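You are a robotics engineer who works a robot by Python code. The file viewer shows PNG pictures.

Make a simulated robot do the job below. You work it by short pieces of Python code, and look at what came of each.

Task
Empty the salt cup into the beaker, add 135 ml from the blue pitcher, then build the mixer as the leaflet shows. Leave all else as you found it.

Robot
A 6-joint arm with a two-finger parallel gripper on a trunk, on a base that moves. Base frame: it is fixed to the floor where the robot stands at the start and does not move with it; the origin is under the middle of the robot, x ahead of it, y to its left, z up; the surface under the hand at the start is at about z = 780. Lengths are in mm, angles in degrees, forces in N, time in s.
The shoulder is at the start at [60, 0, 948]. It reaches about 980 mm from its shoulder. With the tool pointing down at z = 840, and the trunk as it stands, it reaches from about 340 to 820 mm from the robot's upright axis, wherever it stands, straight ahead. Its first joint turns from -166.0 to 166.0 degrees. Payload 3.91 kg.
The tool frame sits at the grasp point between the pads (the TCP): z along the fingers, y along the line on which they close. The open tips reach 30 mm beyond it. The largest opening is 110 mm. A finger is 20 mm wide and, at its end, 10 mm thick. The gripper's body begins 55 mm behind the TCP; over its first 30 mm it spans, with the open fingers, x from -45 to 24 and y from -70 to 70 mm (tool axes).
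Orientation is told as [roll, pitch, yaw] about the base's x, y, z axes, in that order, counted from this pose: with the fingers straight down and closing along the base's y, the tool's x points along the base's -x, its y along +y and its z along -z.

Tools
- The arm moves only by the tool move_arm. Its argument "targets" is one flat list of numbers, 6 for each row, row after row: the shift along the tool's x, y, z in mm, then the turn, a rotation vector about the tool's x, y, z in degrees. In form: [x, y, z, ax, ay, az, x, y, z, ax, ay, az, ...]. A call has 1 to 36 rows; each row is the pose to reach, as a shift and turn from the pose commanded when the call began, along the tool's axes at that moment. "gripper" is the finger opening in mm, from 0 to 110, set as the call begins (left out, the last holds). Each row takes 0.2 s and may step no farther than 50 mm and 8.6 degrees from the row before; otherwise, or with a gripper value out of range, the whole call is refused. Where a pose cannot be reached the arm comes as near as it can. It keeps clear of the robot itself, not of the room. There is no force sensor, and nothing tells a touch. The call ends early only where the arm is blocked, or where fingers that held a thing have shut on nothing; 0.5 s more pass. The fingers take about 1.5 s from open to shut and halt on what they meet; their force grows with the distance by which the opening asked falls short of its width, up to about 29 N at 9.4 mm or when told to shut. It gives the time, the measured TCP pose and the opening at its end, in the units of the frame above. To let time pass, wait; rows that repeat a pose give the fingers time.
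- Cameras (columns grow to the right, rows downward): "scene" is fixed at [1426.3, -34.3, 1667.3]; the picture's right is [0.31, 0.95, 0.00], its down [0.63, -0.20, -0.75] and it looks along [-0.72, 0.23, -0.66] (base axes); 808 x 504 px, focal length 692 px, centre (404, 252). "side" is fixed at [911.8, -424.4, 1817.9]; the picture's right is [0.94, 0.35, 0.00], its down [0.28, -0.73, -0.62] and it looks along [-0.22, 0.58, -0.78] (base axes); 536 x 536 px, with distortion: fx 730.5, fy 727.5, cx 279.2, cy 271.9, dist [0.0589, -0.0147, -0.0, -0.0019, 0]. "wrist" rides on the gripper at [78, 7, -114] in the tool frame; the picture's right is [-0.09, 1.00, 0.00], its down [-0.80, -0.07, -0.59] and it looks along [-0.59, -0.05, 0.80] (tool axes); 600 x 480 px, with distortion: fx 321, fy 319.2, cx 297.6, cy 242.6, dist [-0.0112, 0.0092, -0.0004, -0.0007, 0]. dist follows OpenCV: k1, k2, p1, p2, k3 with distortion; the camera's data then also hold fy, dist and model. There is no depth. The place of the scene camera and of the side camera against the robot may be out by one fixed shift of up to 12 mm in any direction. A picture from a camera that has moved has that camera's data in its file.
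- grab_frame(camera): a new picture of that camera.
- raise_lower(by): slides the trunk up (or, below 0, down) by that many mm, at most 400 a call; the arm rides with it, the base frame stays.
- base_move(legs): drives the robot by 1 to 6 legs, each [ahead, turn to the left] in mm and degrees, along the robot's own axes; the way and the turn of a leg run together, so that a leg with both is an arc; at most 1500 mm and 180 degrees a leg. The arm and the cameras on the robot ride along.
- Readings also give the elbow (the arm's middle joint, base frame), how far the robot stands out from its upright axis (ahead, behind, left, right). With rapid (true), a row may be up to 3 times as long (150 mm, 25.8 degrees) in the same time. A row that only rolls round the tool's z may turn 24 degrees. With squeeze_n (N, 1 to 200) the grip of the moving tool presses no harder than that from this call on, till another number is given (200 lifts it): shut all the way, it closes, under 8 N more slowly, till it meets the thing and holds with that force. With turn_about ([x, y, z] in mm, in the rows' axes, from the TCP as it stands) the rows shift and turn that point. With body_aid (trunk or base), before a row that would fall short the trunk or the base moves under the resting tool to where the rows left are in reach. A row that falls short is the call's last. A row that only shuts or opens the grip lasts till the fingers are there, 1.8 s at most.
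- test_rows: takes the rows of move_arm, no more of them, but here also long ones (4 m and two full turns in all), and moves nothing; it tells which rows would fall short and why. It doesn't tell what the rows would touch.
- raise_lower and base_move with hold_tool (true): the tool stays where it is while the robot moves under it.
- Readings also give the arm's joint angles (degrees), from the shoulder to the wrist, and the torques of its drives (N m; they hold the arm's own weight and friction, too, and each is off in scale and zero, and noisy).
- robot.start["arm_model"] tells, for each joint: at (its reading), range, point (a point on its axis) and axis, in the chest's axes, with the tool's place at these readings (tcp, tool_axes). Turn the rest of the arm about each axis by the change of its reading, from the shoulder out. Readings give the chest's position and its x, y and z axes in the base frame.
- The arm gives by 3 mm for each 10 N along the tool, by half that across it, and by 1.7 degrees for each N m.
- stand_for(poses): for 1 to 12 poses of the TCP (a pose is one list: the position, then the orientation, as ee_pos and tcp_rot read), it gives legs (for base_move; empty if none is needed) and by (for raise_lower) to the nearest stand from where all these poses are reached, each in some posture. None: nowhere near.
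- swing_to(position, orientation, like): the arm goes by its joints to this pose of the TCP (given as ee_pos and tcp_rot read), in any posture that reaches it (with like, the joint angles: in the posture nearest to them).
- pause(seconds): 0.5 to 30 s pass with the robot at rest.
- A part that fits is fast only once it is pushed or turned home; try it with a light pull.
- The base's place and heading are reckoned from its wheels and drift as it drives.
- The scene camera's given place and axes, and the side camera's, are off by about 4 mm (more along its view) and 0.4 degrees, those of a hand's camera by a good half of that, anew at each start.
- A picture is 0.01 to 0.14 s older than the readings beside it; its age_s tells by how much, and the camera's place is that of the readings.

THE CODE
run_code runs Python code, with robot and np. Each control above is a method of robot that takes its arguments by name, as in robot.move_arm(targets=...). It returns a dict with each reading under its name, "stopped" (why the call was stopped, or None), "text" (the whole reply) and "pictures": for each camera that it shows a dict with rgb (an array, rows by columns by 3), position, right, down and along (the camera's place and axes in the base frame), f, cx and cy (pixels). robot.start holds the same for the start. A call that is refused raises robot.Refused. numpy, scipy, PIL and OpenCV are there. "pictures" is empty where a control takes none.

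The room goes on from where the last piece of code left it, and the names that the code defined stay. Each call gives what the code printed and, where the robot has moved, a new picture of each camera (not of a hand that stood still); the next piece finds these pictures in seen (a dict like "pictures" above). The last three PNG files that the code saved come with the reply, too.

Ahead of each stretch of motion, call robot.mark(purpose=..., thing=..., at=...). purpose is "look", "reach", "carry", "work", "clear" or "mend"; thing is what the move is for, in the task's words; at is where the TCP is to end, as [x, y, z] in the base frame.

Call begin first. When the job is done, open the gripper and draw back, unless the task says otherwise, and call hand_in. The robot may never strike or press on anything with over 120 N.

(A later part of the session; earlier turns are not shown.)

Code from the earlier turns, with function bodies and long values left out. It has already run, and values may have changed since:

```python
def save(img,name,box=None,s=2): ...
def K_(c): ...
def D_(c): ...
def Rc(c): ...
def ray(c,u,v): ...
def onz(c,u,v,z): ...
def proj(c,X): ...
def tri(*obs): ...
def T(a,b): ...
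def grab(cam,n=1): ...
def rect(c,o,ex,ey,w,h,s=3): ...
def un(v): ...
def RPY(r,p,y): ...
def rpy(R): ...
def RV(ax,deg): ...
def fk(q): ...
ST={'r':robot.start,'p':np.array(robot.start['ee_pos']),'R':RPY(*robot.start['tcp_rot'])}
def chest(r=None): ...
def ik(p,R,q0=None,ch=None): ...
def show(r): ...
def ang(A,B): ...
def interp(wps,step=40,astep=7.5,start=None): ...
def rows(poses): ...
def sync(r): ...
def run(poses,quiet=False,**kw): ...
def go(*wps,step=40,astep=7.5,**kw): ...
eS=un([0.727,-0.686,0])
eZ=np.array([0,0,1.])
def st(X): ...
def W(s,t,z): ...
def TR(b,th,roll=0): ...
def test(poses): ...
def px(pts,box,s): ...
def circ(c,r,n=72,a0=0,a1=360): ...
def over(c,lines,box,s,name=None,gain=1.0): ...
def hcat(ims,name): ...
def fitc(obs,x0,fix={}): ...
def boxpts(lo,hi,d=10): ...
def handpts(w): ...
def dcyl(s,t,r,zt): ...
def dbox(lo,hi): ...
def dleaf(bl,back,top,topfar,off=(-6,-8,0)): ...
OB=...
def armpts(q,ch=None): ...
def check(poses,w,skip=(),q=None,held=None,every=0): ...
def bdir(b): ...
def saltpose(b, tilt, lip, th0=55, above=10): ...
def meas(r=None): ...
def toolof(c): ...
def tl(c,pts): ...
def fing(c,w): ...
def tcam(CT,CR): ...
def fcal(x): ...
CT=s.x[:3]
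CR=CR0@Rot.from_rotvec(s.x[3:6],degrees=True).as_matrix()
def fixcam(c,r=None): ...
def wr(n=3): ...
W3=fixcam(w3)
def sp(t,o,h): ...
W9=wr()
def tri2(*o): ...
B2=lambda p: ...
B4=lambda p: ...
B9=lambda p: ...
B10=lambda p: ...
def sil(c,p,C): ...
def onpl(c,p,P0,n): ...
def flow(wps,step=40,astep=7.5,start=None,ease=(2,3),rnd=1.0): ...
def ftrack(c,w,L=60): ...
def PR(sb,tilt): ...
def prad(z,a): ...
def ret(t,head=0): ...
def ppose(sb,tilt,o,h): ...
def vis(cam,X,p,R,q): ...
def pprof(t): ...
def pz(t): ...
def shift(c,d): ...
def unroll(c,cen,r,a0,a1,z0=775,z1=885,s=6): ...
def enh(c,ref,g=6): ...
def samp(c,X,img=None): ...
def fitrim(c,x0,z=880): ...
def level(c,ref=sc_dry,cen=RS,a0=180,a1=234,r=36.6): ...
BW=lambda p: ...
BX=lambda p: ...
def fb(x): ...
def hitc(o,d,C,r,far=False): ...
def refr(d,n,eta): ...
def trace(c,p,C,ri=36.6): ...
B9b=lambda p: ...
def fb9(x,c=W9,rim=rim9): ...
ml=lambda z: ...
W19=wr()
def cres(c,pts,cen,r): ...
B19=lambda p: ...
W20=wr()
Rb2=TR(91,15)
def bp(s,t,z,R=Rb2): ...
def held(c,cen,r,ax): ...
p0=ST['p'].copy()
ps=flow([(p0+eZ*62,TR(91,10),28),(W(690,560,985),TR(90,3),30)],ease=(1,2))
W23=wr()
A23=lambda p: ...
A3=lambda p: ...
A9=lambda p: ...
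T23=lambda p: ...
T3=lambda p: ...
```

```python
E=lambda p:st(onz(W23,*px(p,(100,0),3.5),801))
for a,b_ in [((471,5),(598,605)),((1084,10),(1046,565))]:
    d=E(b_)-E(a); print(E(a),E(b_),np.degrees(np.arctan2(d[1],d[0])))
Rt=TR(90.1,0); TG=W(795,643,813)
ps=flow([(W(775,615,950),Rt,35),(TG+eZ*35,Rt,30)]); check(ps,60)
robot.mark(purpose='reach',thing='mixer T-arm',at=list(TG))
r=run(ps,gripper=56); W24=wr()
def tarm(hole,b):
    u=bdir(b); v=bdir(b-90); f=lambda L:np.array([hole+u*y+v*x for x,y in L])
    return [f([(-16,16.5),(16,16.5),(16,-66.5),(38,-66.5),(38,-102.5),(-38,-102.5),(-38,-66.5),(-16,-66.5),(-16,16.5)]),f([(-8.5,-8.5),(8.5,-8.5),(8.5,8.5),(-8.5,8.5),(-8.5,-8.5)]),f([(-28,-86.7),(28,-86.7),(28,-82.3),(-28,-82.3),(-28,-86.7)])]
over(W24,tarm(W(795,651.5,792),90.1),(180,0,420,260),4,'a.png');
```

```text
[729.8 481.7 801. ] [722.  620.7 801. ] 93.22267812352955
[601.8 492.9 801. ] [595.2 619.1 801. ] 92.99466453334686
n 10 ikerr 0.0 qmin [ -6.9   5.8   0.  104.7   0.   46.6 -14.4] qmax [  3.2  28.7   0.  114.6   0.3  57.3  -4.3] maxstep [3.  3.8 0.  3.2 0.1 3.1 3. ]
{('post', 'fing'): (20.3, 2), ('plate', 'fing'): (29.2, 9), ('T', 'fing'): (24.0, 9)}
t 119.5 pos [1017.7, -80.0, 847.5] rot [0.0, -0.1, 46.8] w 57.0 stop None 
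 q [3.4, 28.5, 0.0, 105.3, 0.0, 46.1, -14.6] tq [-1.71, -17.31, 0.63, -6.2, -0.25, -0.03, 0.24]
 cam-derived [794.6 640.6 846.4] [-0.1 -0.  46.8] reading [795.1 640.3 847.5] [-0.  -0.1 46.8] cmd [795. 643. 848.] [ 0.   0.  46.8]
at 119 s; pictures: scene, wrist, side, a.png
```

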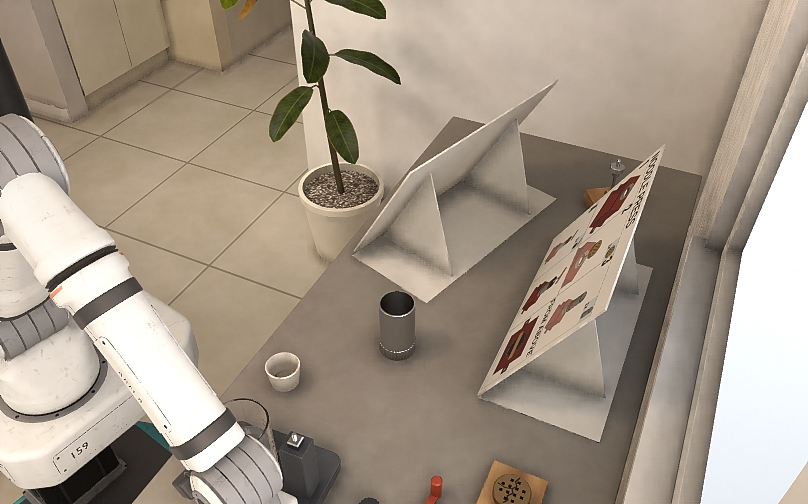

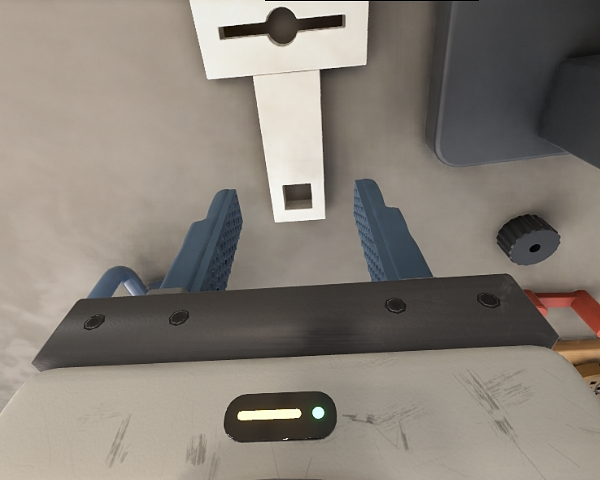

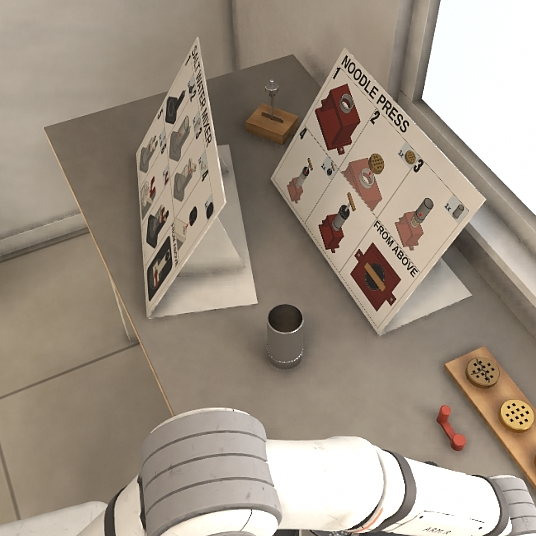

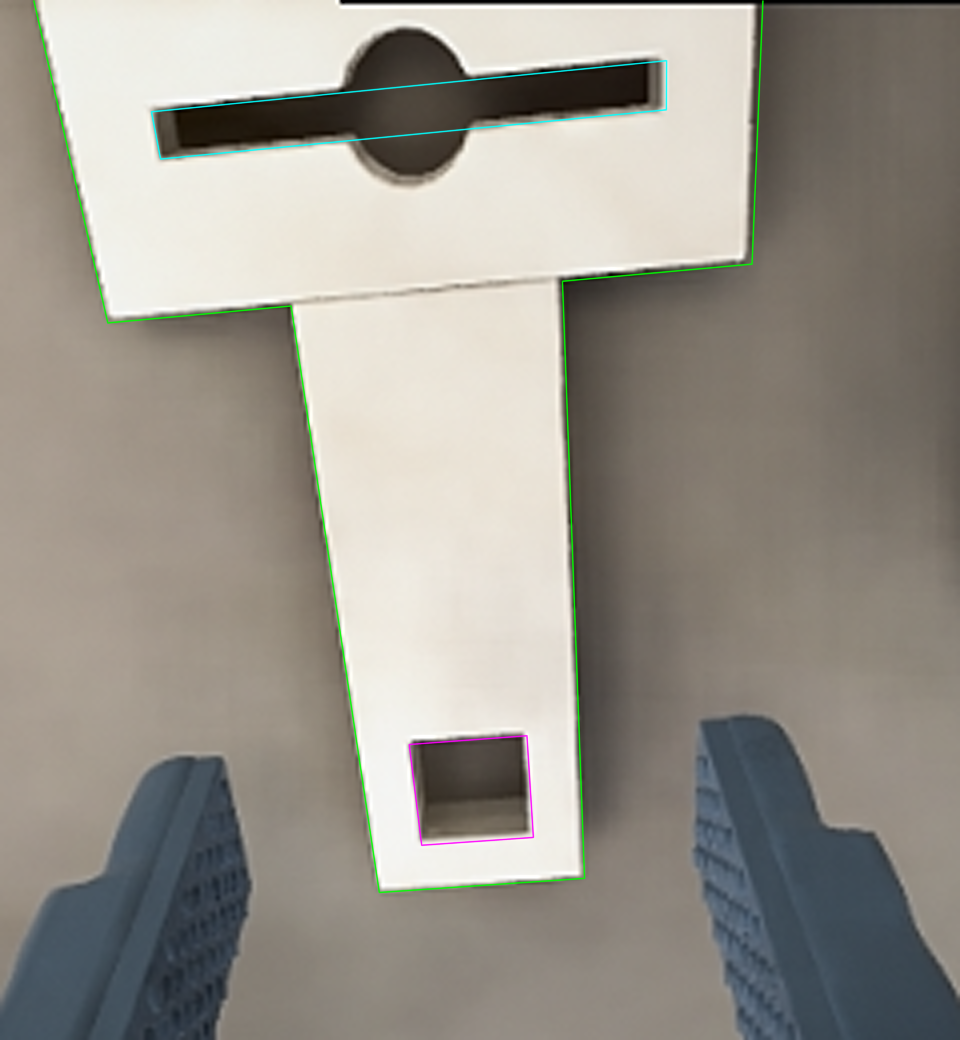

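```python
TG=W(795.2,645,812.3)
r=run(flow([(TG,Rt,16)],ease=(1,2)))
r=run([(TG,Rt)],gripper=0,squeeze_n=200)
W25=wr()
over(W25,tarm(W(795,651.5,792),90.1),(170,0,430,280),4,'a.png');save(W25,'b.png',(255,190,345,270),10)
```

```text
t 121.1 pos [1020.9, -76.6, 811.0] rot [0.0, -0.1, 46.8] w 57.0 stop None 
 q [3.2, 32.2, 0.0, 105.8, 0.0, 41.9, -14.4] tq [-1.82, -17.8, 0.08, -6.34, -0.16, 0.03, 0.28]
t 122.1 pos [1021.0, -76.4, 811.2] rot [0.0, 0.0, 46.8] w 31.1 stop None 
 q [3.2, 32.2, 0.0, 105.7, 0.0, 42.1, -14.4] tq [-2.02, -18.2, 0.56, -5.32, -0.08, -0.01, 0.2]
 cam-derived [793.3 645.4 811.2] [ 0.1  0.  46.9] reading [795.  645.1 811.2] [ 0.   0.  46.8] cmd [795.2 645.  812.3] [ 0.   0.  46.8]
at 122 s; pictures: scene, wrist, side, a.png, b.png
```

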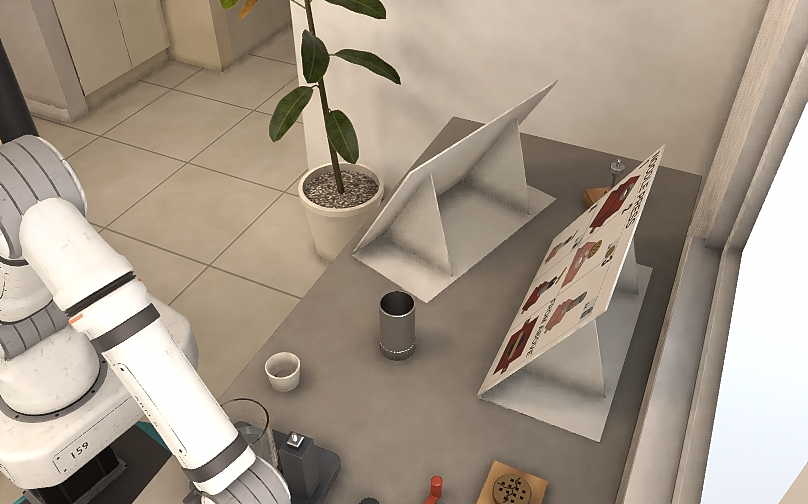

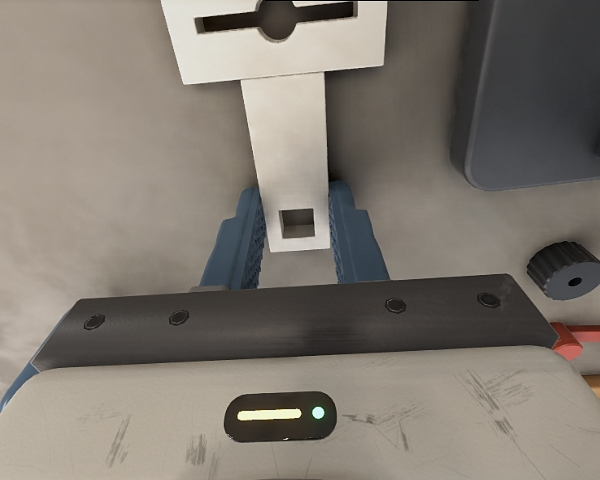

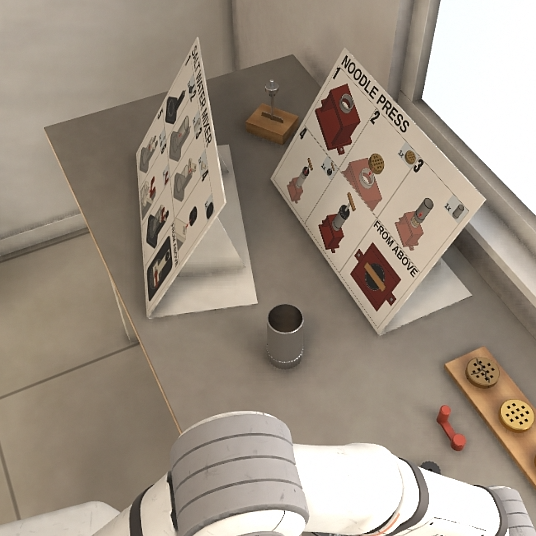

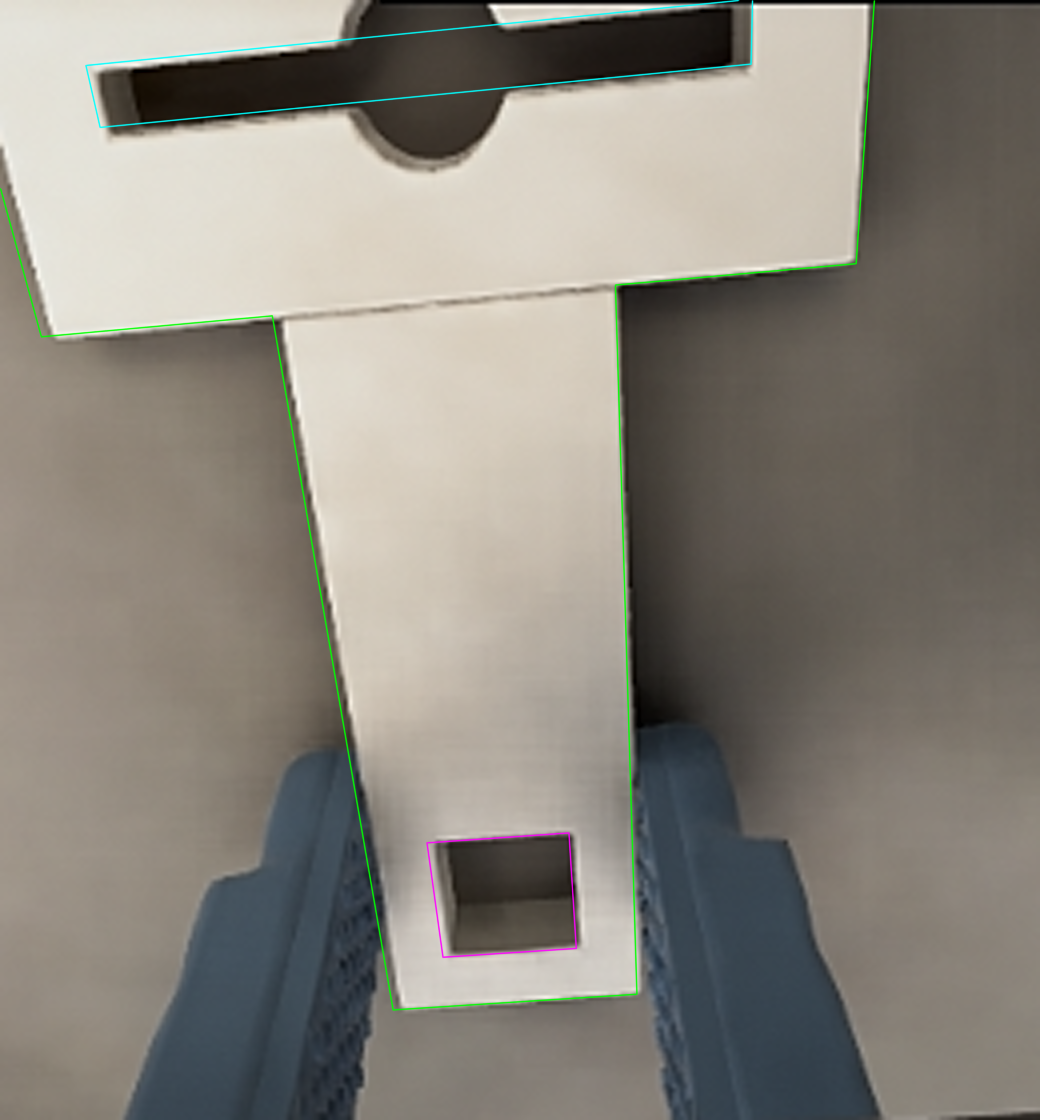

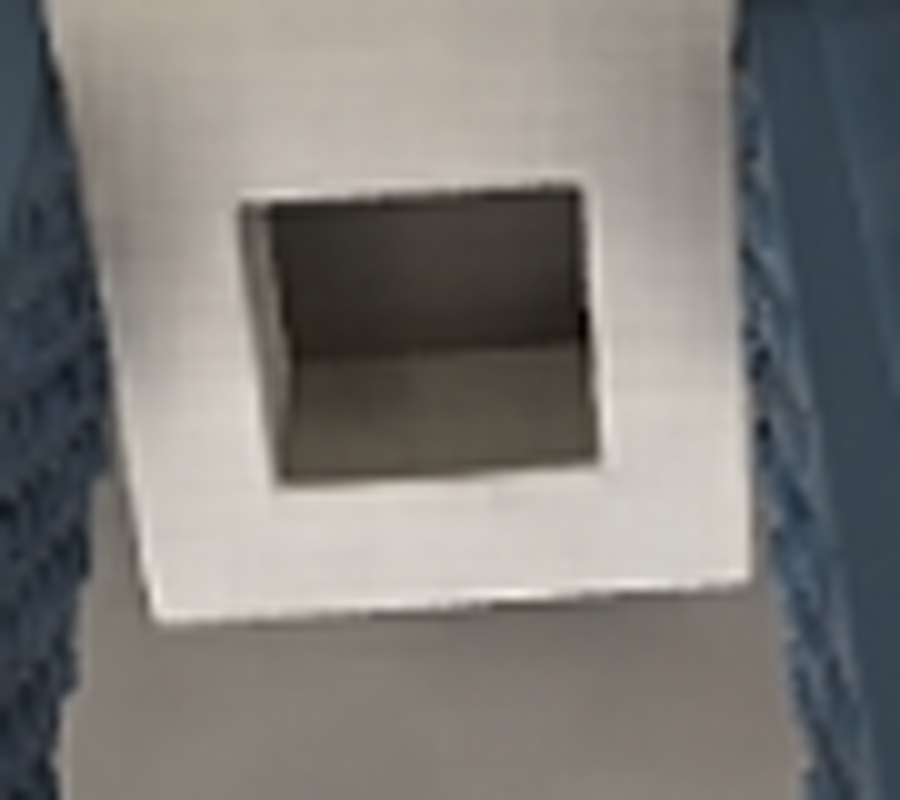

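```python
TC=tcam(CT,CR)
hp=px([(238,200),(584,182),(604,464),(277,487)],(255,190),10)
print([onz(TC,u,v,20) for u,v in hp]); holeT=np.mean([onz(TC,u,v,20) for u,v in hp],0); print(holeT)
POST=np.array([659.4,603.9]); Rt2=TR(93.1,0)
def tp(zb): return W(*POST,zb+12)-Rt2@holeT
ps=flow([(TG+eZ*25,Rt,15),(W(790,635,935),TR(91,0),35),(W(745,615,972),TR(92,0),35),(tp(940),Rt2,30),(tp(917),Rt2,9)],ease=(1,2))
TT=np.vstack([boxpts([-22,-16,20],[60,16,32],8),boxpts([60,-38,20],[96,38,32],8)]); OB.pop('T'); check(ps,32,held=TT)
robot.mark(purpose='carry',thing='mixer T-arm',at=list(tp(903)))
r=run(ps); W26=wr()
hcat([over(W26,[W(*POST,925.7),tl(W26,holeT+[0,0,3])],(255,190,345,270),10),over(grab('scene',3),[],(215,385,335,485),7)],'a.png')
```

```text
[array([ 2.1, -8.4, 20. ]), array([ 1.7,  8.2, 20. ]), array([-15. ,   8.3,  20. ]), array([-15. ,  -8.4,  20. ])]
[-6.5 -0.1 20. ]
n 14 ikerr 0.0 qmin [-11.9  12.3   0.  102.4   0.   43.  -14.7] qmax [  3.2  31.7   0.  110.3   0.   60.4  -2.3] maxstep [3.4 3.1 0.  1.5 0.  4.1 3.1]
{('table', 'fing'): (8.3, 0), ('table', 'held'): (6.3, 0), ('plate', 'held'): (27.1, 1), ('beaker', 'held'): (16.0, 13), ('post', 'fing'): (-6.0, 13), ('post', 'held'): (-8.0, 13), ('beaker', 'fing'): (34.3, 13)}
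t 125.2 pos [889.6, -21.8, 948.2] rot [0.1, 0.1, 49.6] w 31.1 stop None 
 q [-11.5, 13.3, 0.0, 110.6, 0.2, 56.3, -2.6] tq [-1.45, -13.85, 0.65, -7.05, -0.08, 0.0, 0.18]
 cam-derived [661.7 594.8 948.1] [ 0.2  0.2 49.6] reading [662.  594.7 948.2] [ 0.1  0.1 49.6] cmd [659.7 597.4 949. ] [ 0.   0.  49.8]
at 125 s; pictures: scene, wrist, side, a.png
```

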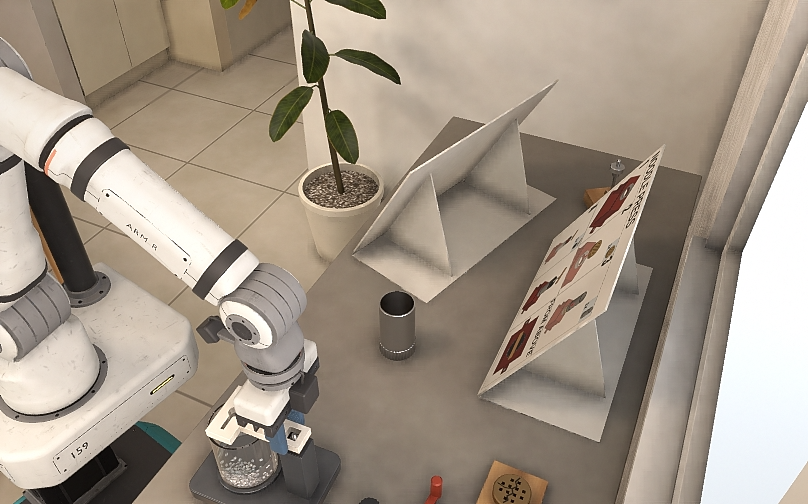

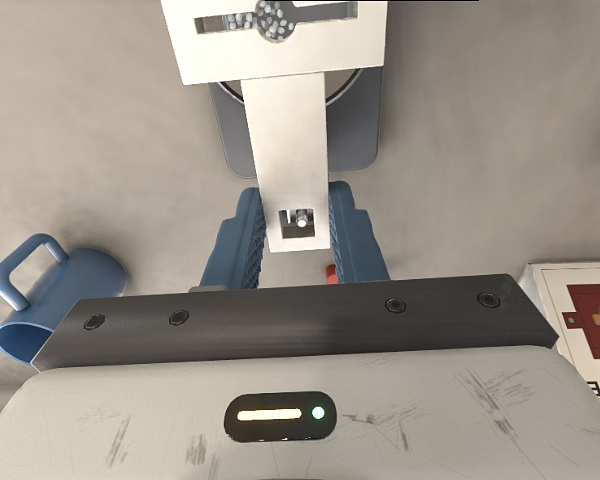

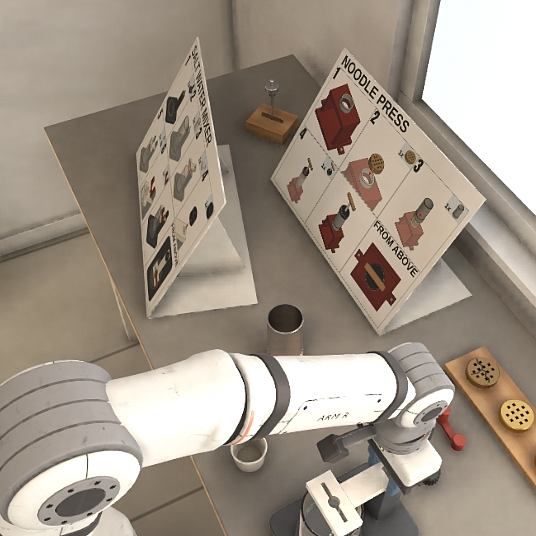

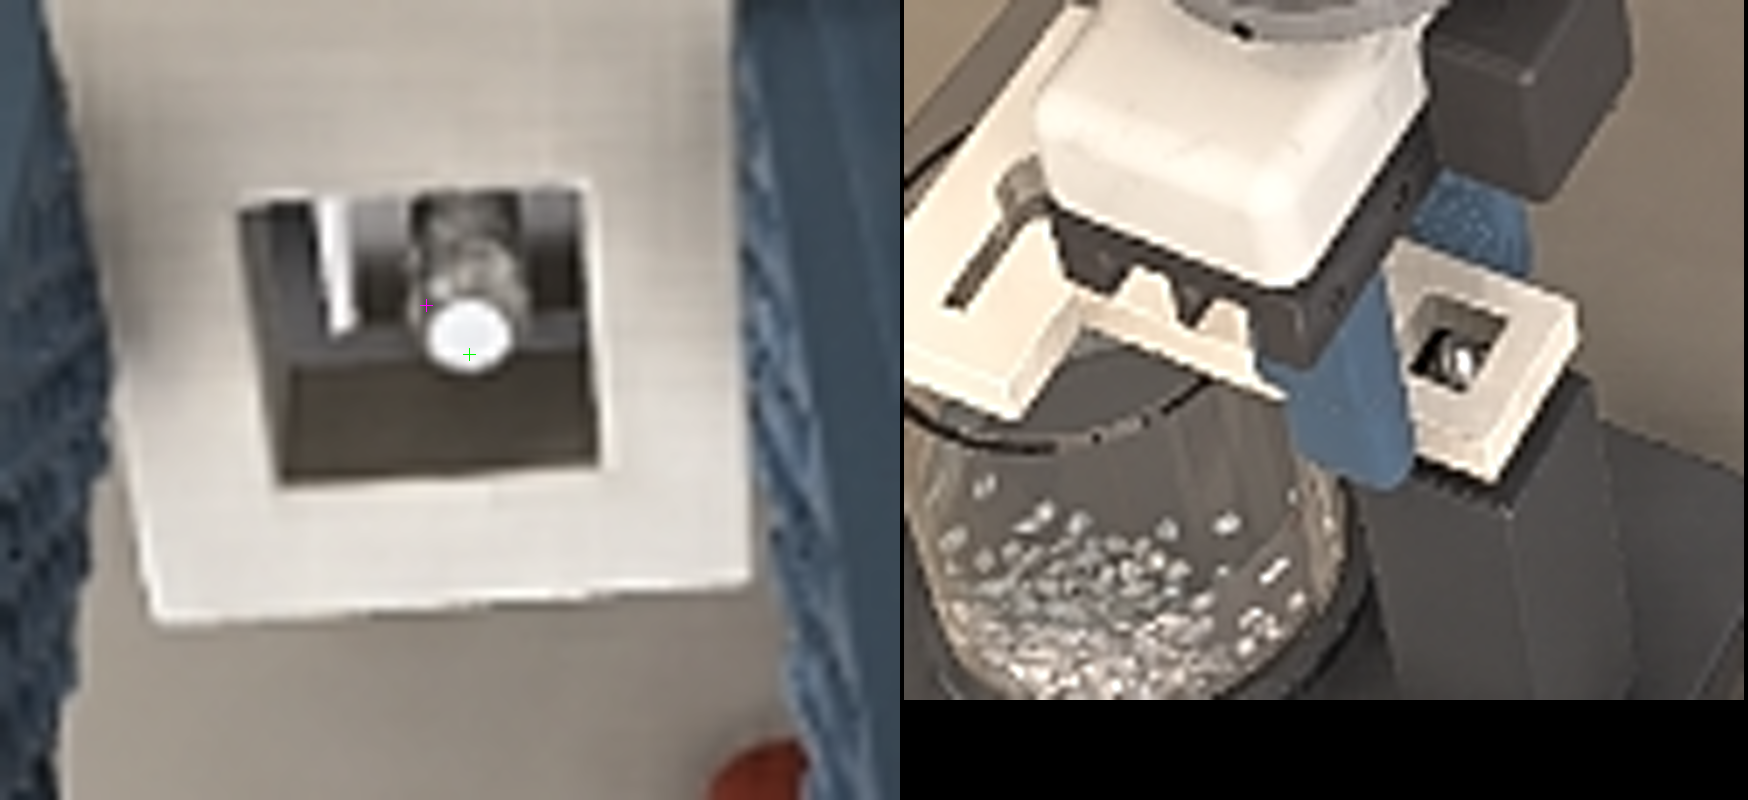

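```python
d=onz(TC,*px((469,335),(255,190),10),22.5)-holeT; d[2]=0; print(d)
p0=ST['p']+Rt2@d
r=go((p0-eZ*2.0,None,1.6)); W27=wr()
hcat([over(W27,[W(*POST,925.7),tl(W27,holeT+[0,0,.5])],(255,190,345,270),10),over(grab('scene',3),[],(215,385,335,485),7)],'a.png')
```

```text
[-1.6  2.   0. ]
t 126.2 pos [888.6, -18.3, 946.9] rot [0.1, 0.1, 49.6] w 31.1 stop None 
 q [-12.0, 13.6, 0.0, 110.5, 0.2, 56.0, -2.2] tq [-2.6, -14.66, 0.86, -7.35, -0.1, 0.21, 0.25]
 cam-derived [657.  597.3 944.7] [ 0.2  0.1 49.7] reading [658.9 596.5 946.9] [ 0.1  0.1 49.6] cmd [657.6 598.9 947. ] [ 0.   0.  49.8]
at 126 s; pictures: scene, wrist, side, a.png
```

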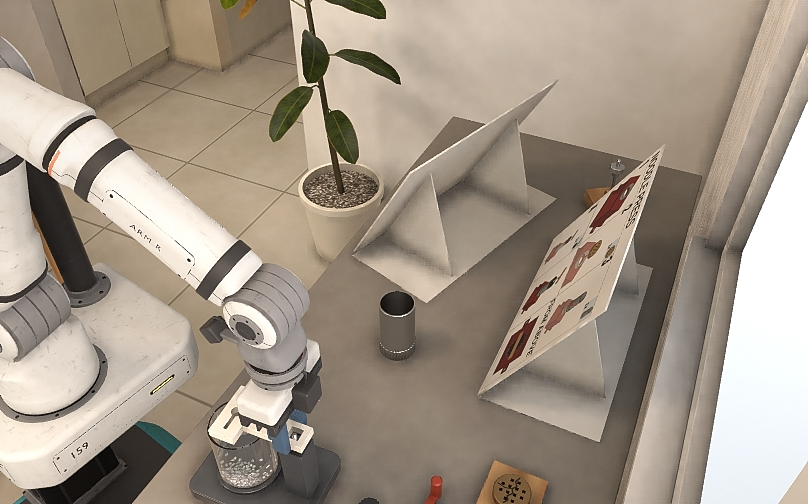

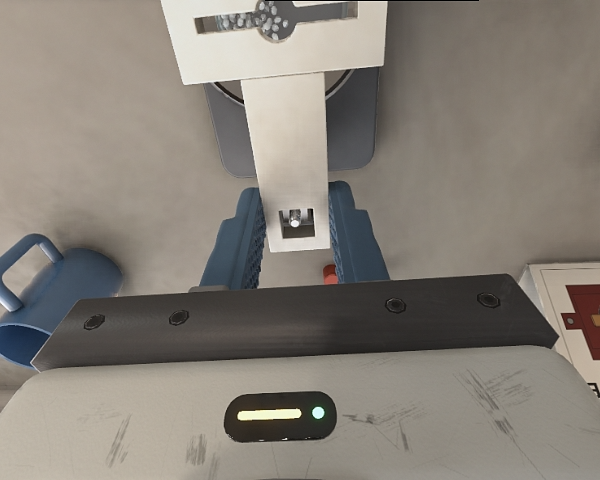

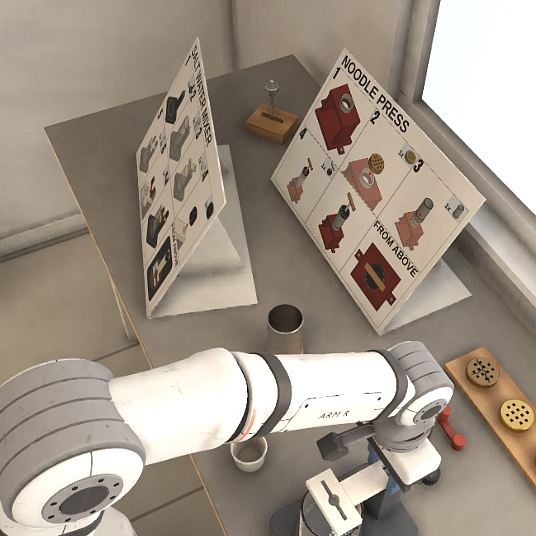

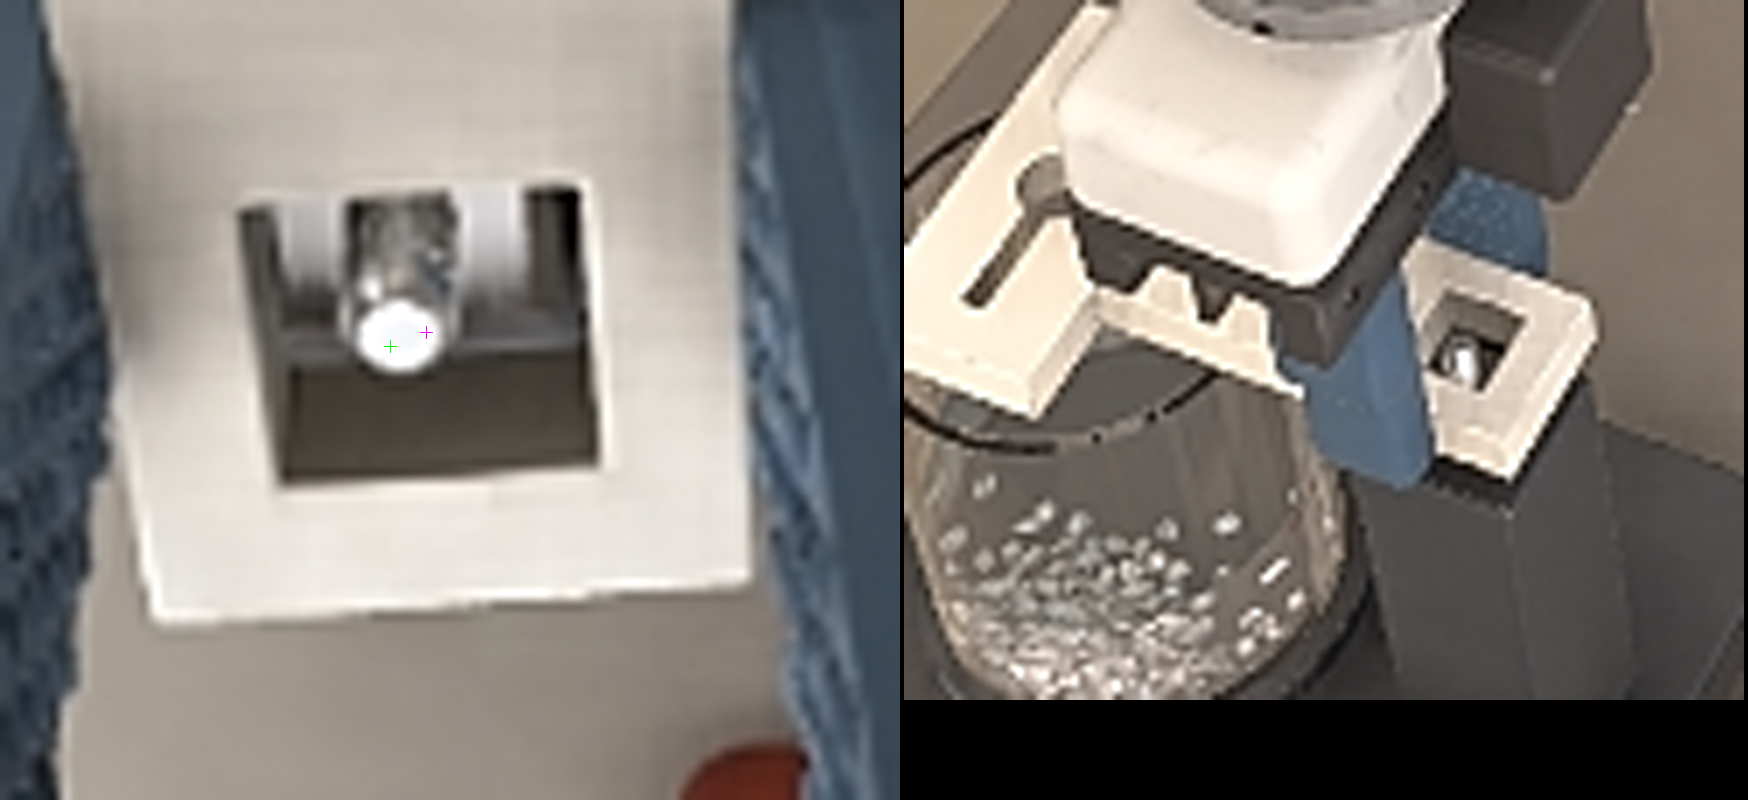

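```python
p0=ST['p']+Rt2@np.array([0,-0.8,0])
robot.mark(purpose='work',thing='mixer T-arm',at=list(p0-eZ*13))
r=go((p0-eZ*2,None,2),(p0-eZ*13,None,2.2)); W28=wr()
hcat([over(W28,[W(*POST,925.7),tl(W28,holeT+[0,0,-11])],(255,190,345,270),10),over(grab('scene',3),[],(215,385,335,485),7)],'a.png')
```

```text
t 127.8 pos [890.1, -17.6, 935.6] rot [0.0, 0.0, 49.6] w 31.1 stop None 
 q [-11.8, 14.4, 0.0, 111.4, 0.1, 54.3, -2.3] tq [-1.37, -10.19, 0.7, -5.32, -0.31, -0.08, 0.25]
 cam-derived [659.8 597.1 934.3] [ 0.1  0.  49.6] reading [659.5 598.1 935.6] [ 0.   0.  49.6] cmd [658.4 598.9 934. ] [ 0.   0.  49.8]
at 128 s; pictures: scene, wrist, side, a.png
```

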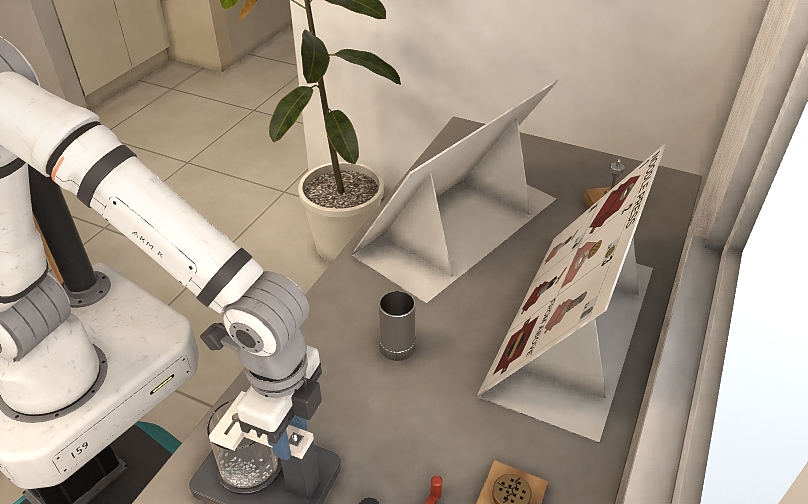

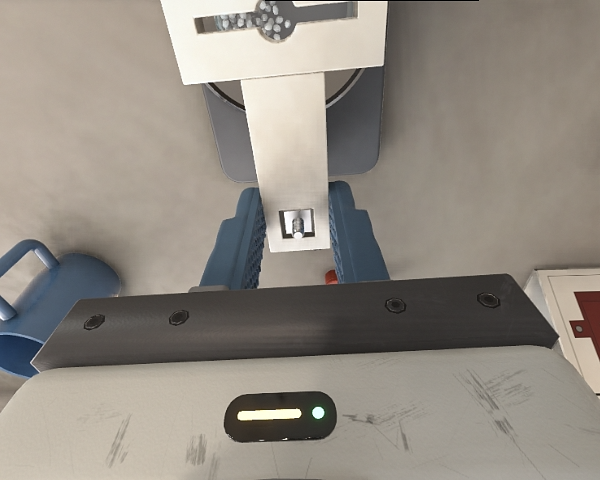

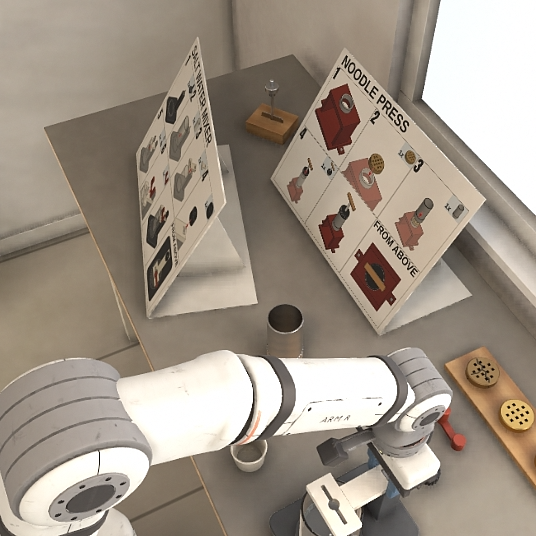

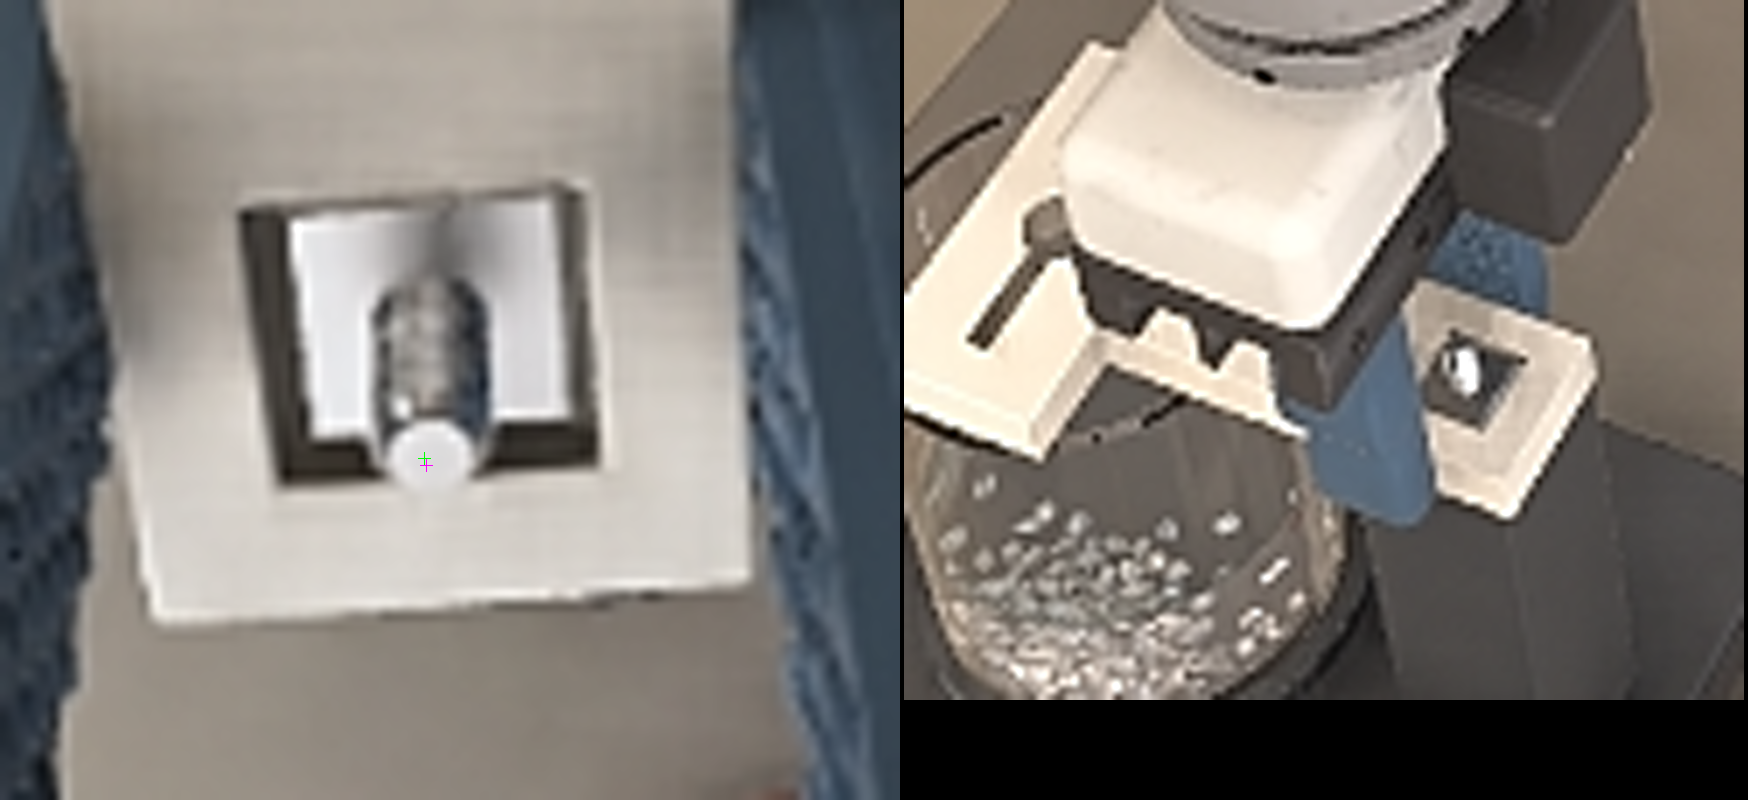

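```python
p1=ST['p'].copy()
r=go((p1-eZ*4,None,2)); W29=wr()
hcat([over(W28,[],(255,190,345,270),7),over(W29,[],(255,190,345,270),7),over(grab('scene',3),[],(255,405,335,485),7)],'a.png')
```

```text
t 128.4 pos [890.1, -17.6, 935.6] rot [0.0, 0.0, 49.7] w 31.1 stop None 
 q [-11.8, 14.5, 0.0, 111.3, 0.0, 54.3, -2.2] tq [-2.04, -7.16, 0.41, -4.24, -0.08, -0.87, 0.22]
 cam-derived [659.7 597.1 934.4] [ 0.1  0.  49.6] reading [659.5 598.1 935.6] [ 0.   0.  49.7] cmd [658.4 598.9 930. ] [ 0.   0.  49.8]
at 128 s; pictures: scene, wrist, side, a.png
```

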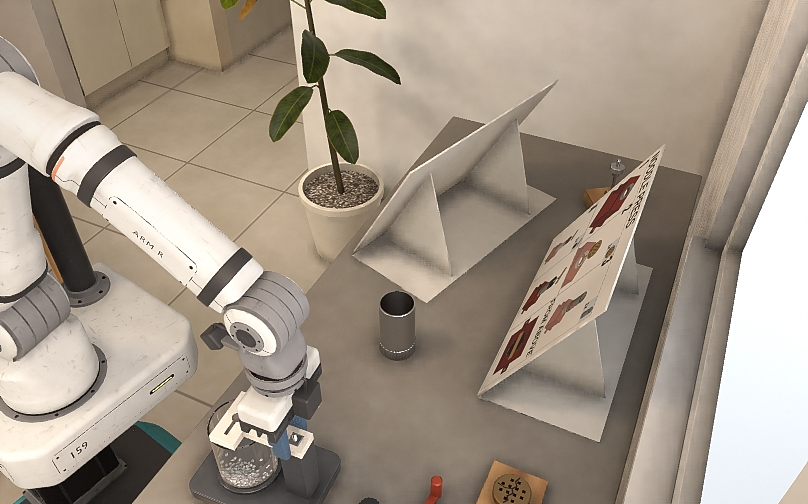

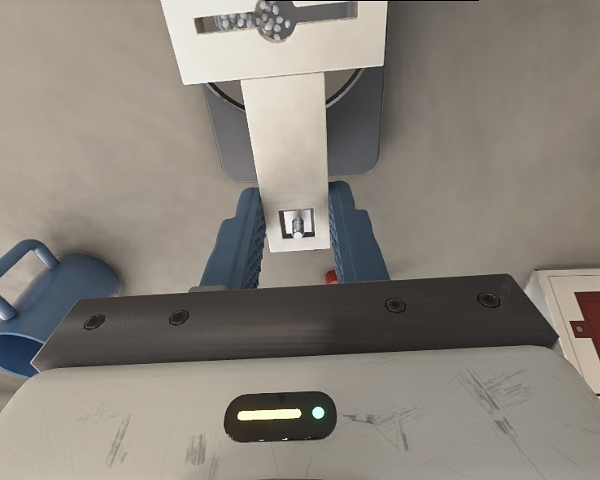

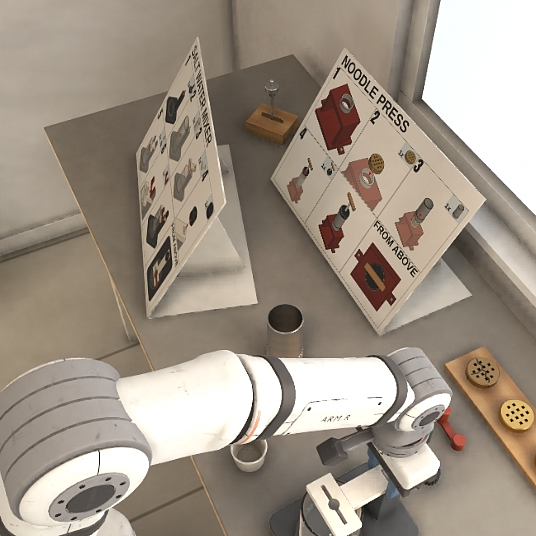

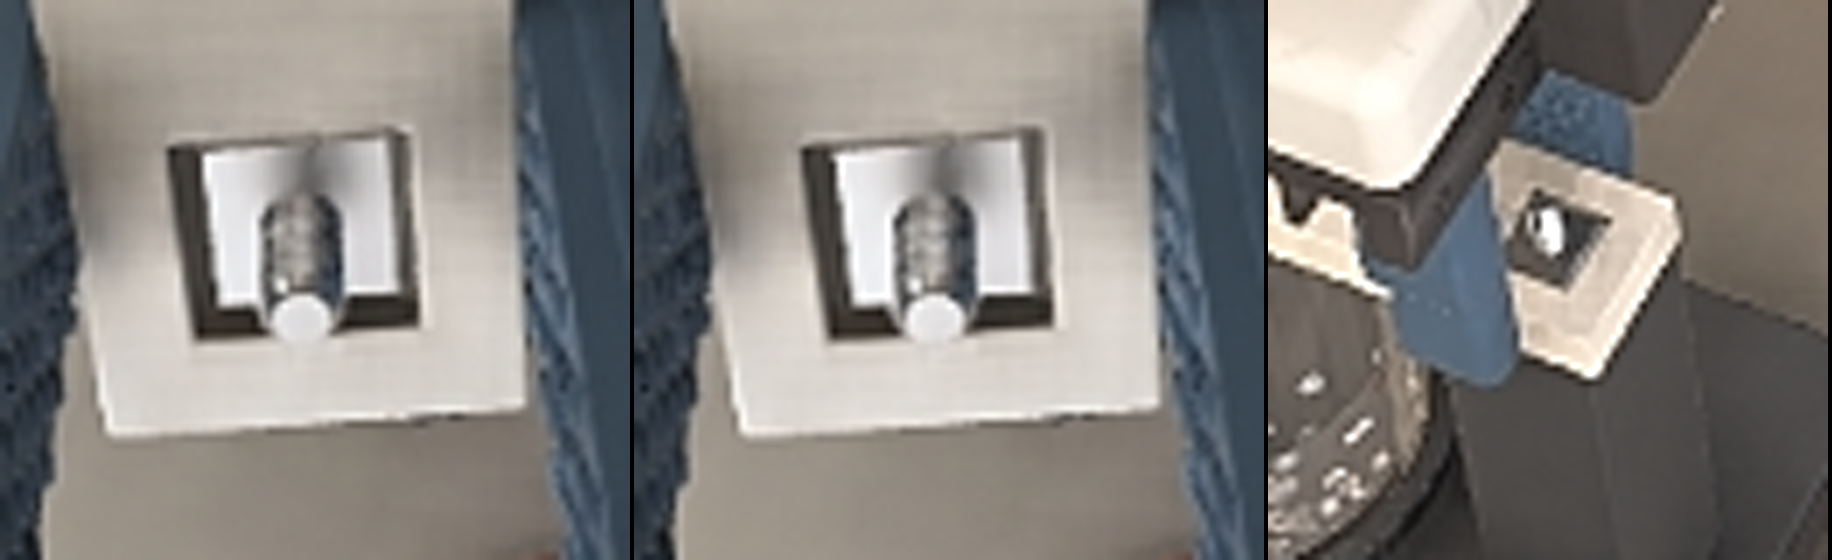

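```python
r=go((p1+eZ*4,None,3)); W30=wr()
hcat([over(W29,[],(255,190,345,270),7),over(W30,[],(255,190,345,270),7),over(grab('scene',3),[],(255,405,335,485),7)],'a.png')
```

```text
t 129.4 pos [890.1, -17.9, 937.6] rot [0.2, 0.3, 49.6] w 31.1 stop None 
 q [-11.8, 14.3, 0.0, 111.0, 0.2, 54.9, -2.3] tq [-1.77, -14.05, 0.62, -8.88, -0.06, -0.5, 0.13]
 cam-derived [658.4 596.9 937.8] [ 0.3  0.2 49.6] reading [659.7 597.9 937.6] [ 0.2  0.3 49.6] cmd [658.4 598.9 938. ] [ 0.   0.  49.8]
at 129 s; pictures: scene, wrist, side, a.png
```

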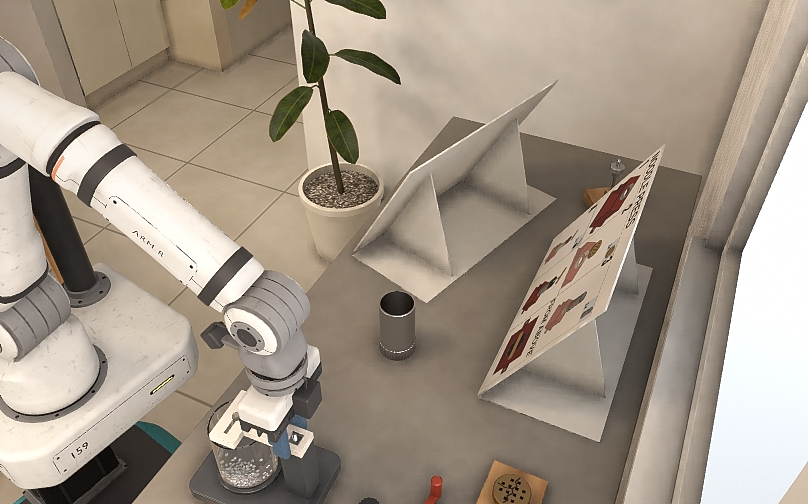

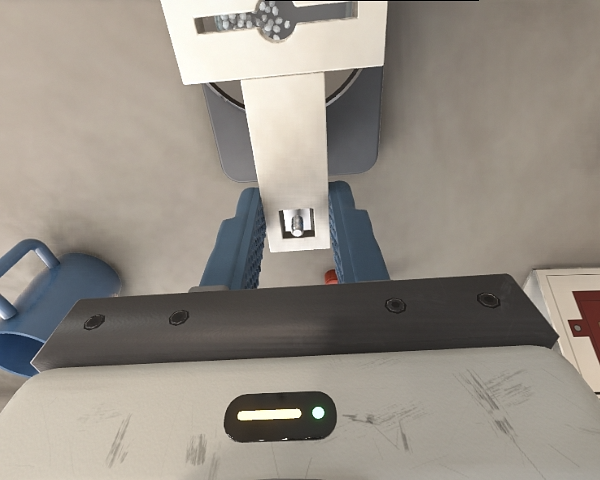

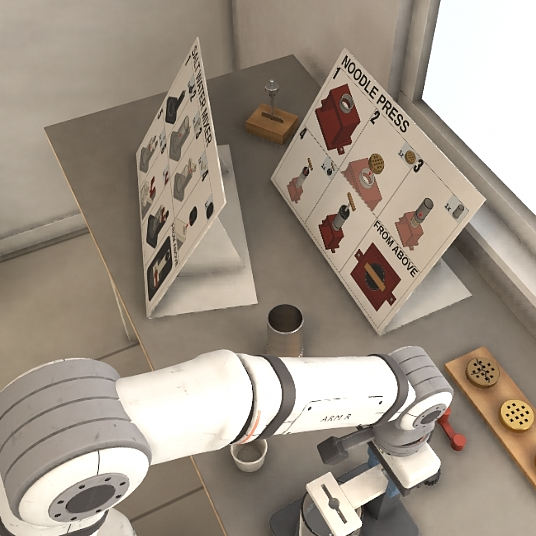

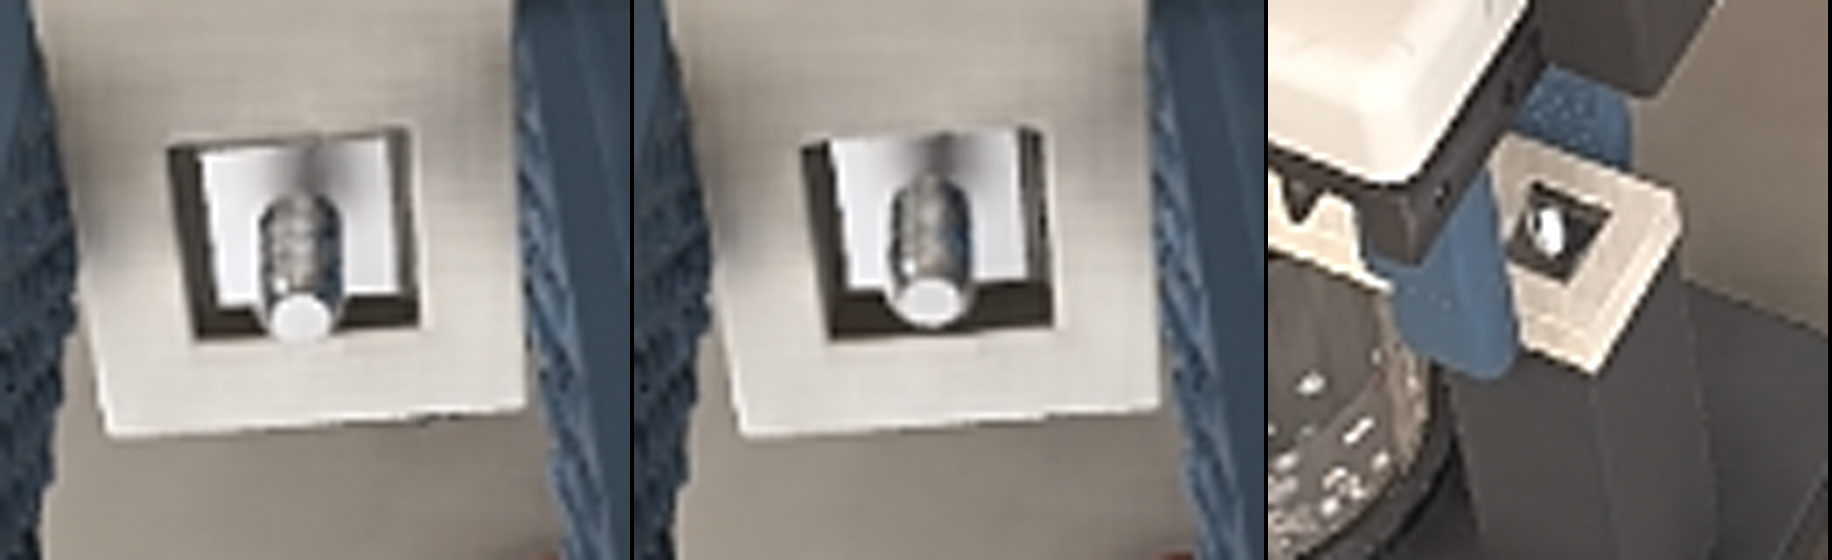

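```python
r=go((p1-eZ*3+eS*.5,None,2.5),(p1+eZ*0+eS*.5,None,3))
robot.mark(purpose='clear',thing='mixer T-arm',at=list(p1+eZ*40))
r=run([(ST['p'],Rt2)],gripper=54)
W31=wr()
print('knob',tri2((W24,(535,247.5)),(W20,(46,166)),(W19,(119,160.5)),(W3,px((891,502),(100,0),3))))
hcat([over(W31,tarm(W(*POST,915),93.1),(170,0,430,280),3),over(grab('scene',3),[],(205,385,335,504),7)],'a.png')
hcat([over(W24,[],(485,200,575,280),8,gain=2),over(W20,[],(5,115,95,195),8,gain=2)],'b.png')
```

```text
t 130.3 pos [890.6, -17.8, 935.4] rot [0.0, 0.2, 49.5] w 31.1 stop None 
 q [-11.8, 14.5, 0.0, 111.3, 0.0, 54.4, -2.2] tq [-2.13, -12.27, 0.76, -7.16, 0.03, -0.68, 0.25]
t 131.1 pos [890.4, -18.5, 932.5] rot [0.0, 0.2, 49.5] w 54.1 stop None 
 q [-11.8, 14.5, 0.0, 111.5, 0.0, 54.0, -2.2] tq [-0.99, -13.98, 0.76, -6.8, -0.12, 0.1, 0.23]
 cam-derived [659.  596.9 932.3] [ 0.   0.1 49.6] reading [660.3 597.6 932.5] [ 0.   0.2 49.5] cmd [658.9 598.9 934. ] [ 0.   0.  49.8]
knob (array([645. , 697.9, 797. ]), [0.5, 0.2, 0.7, 0.4])
at 131 s; pictures: scene, wrist, side, a.png, b.png
```

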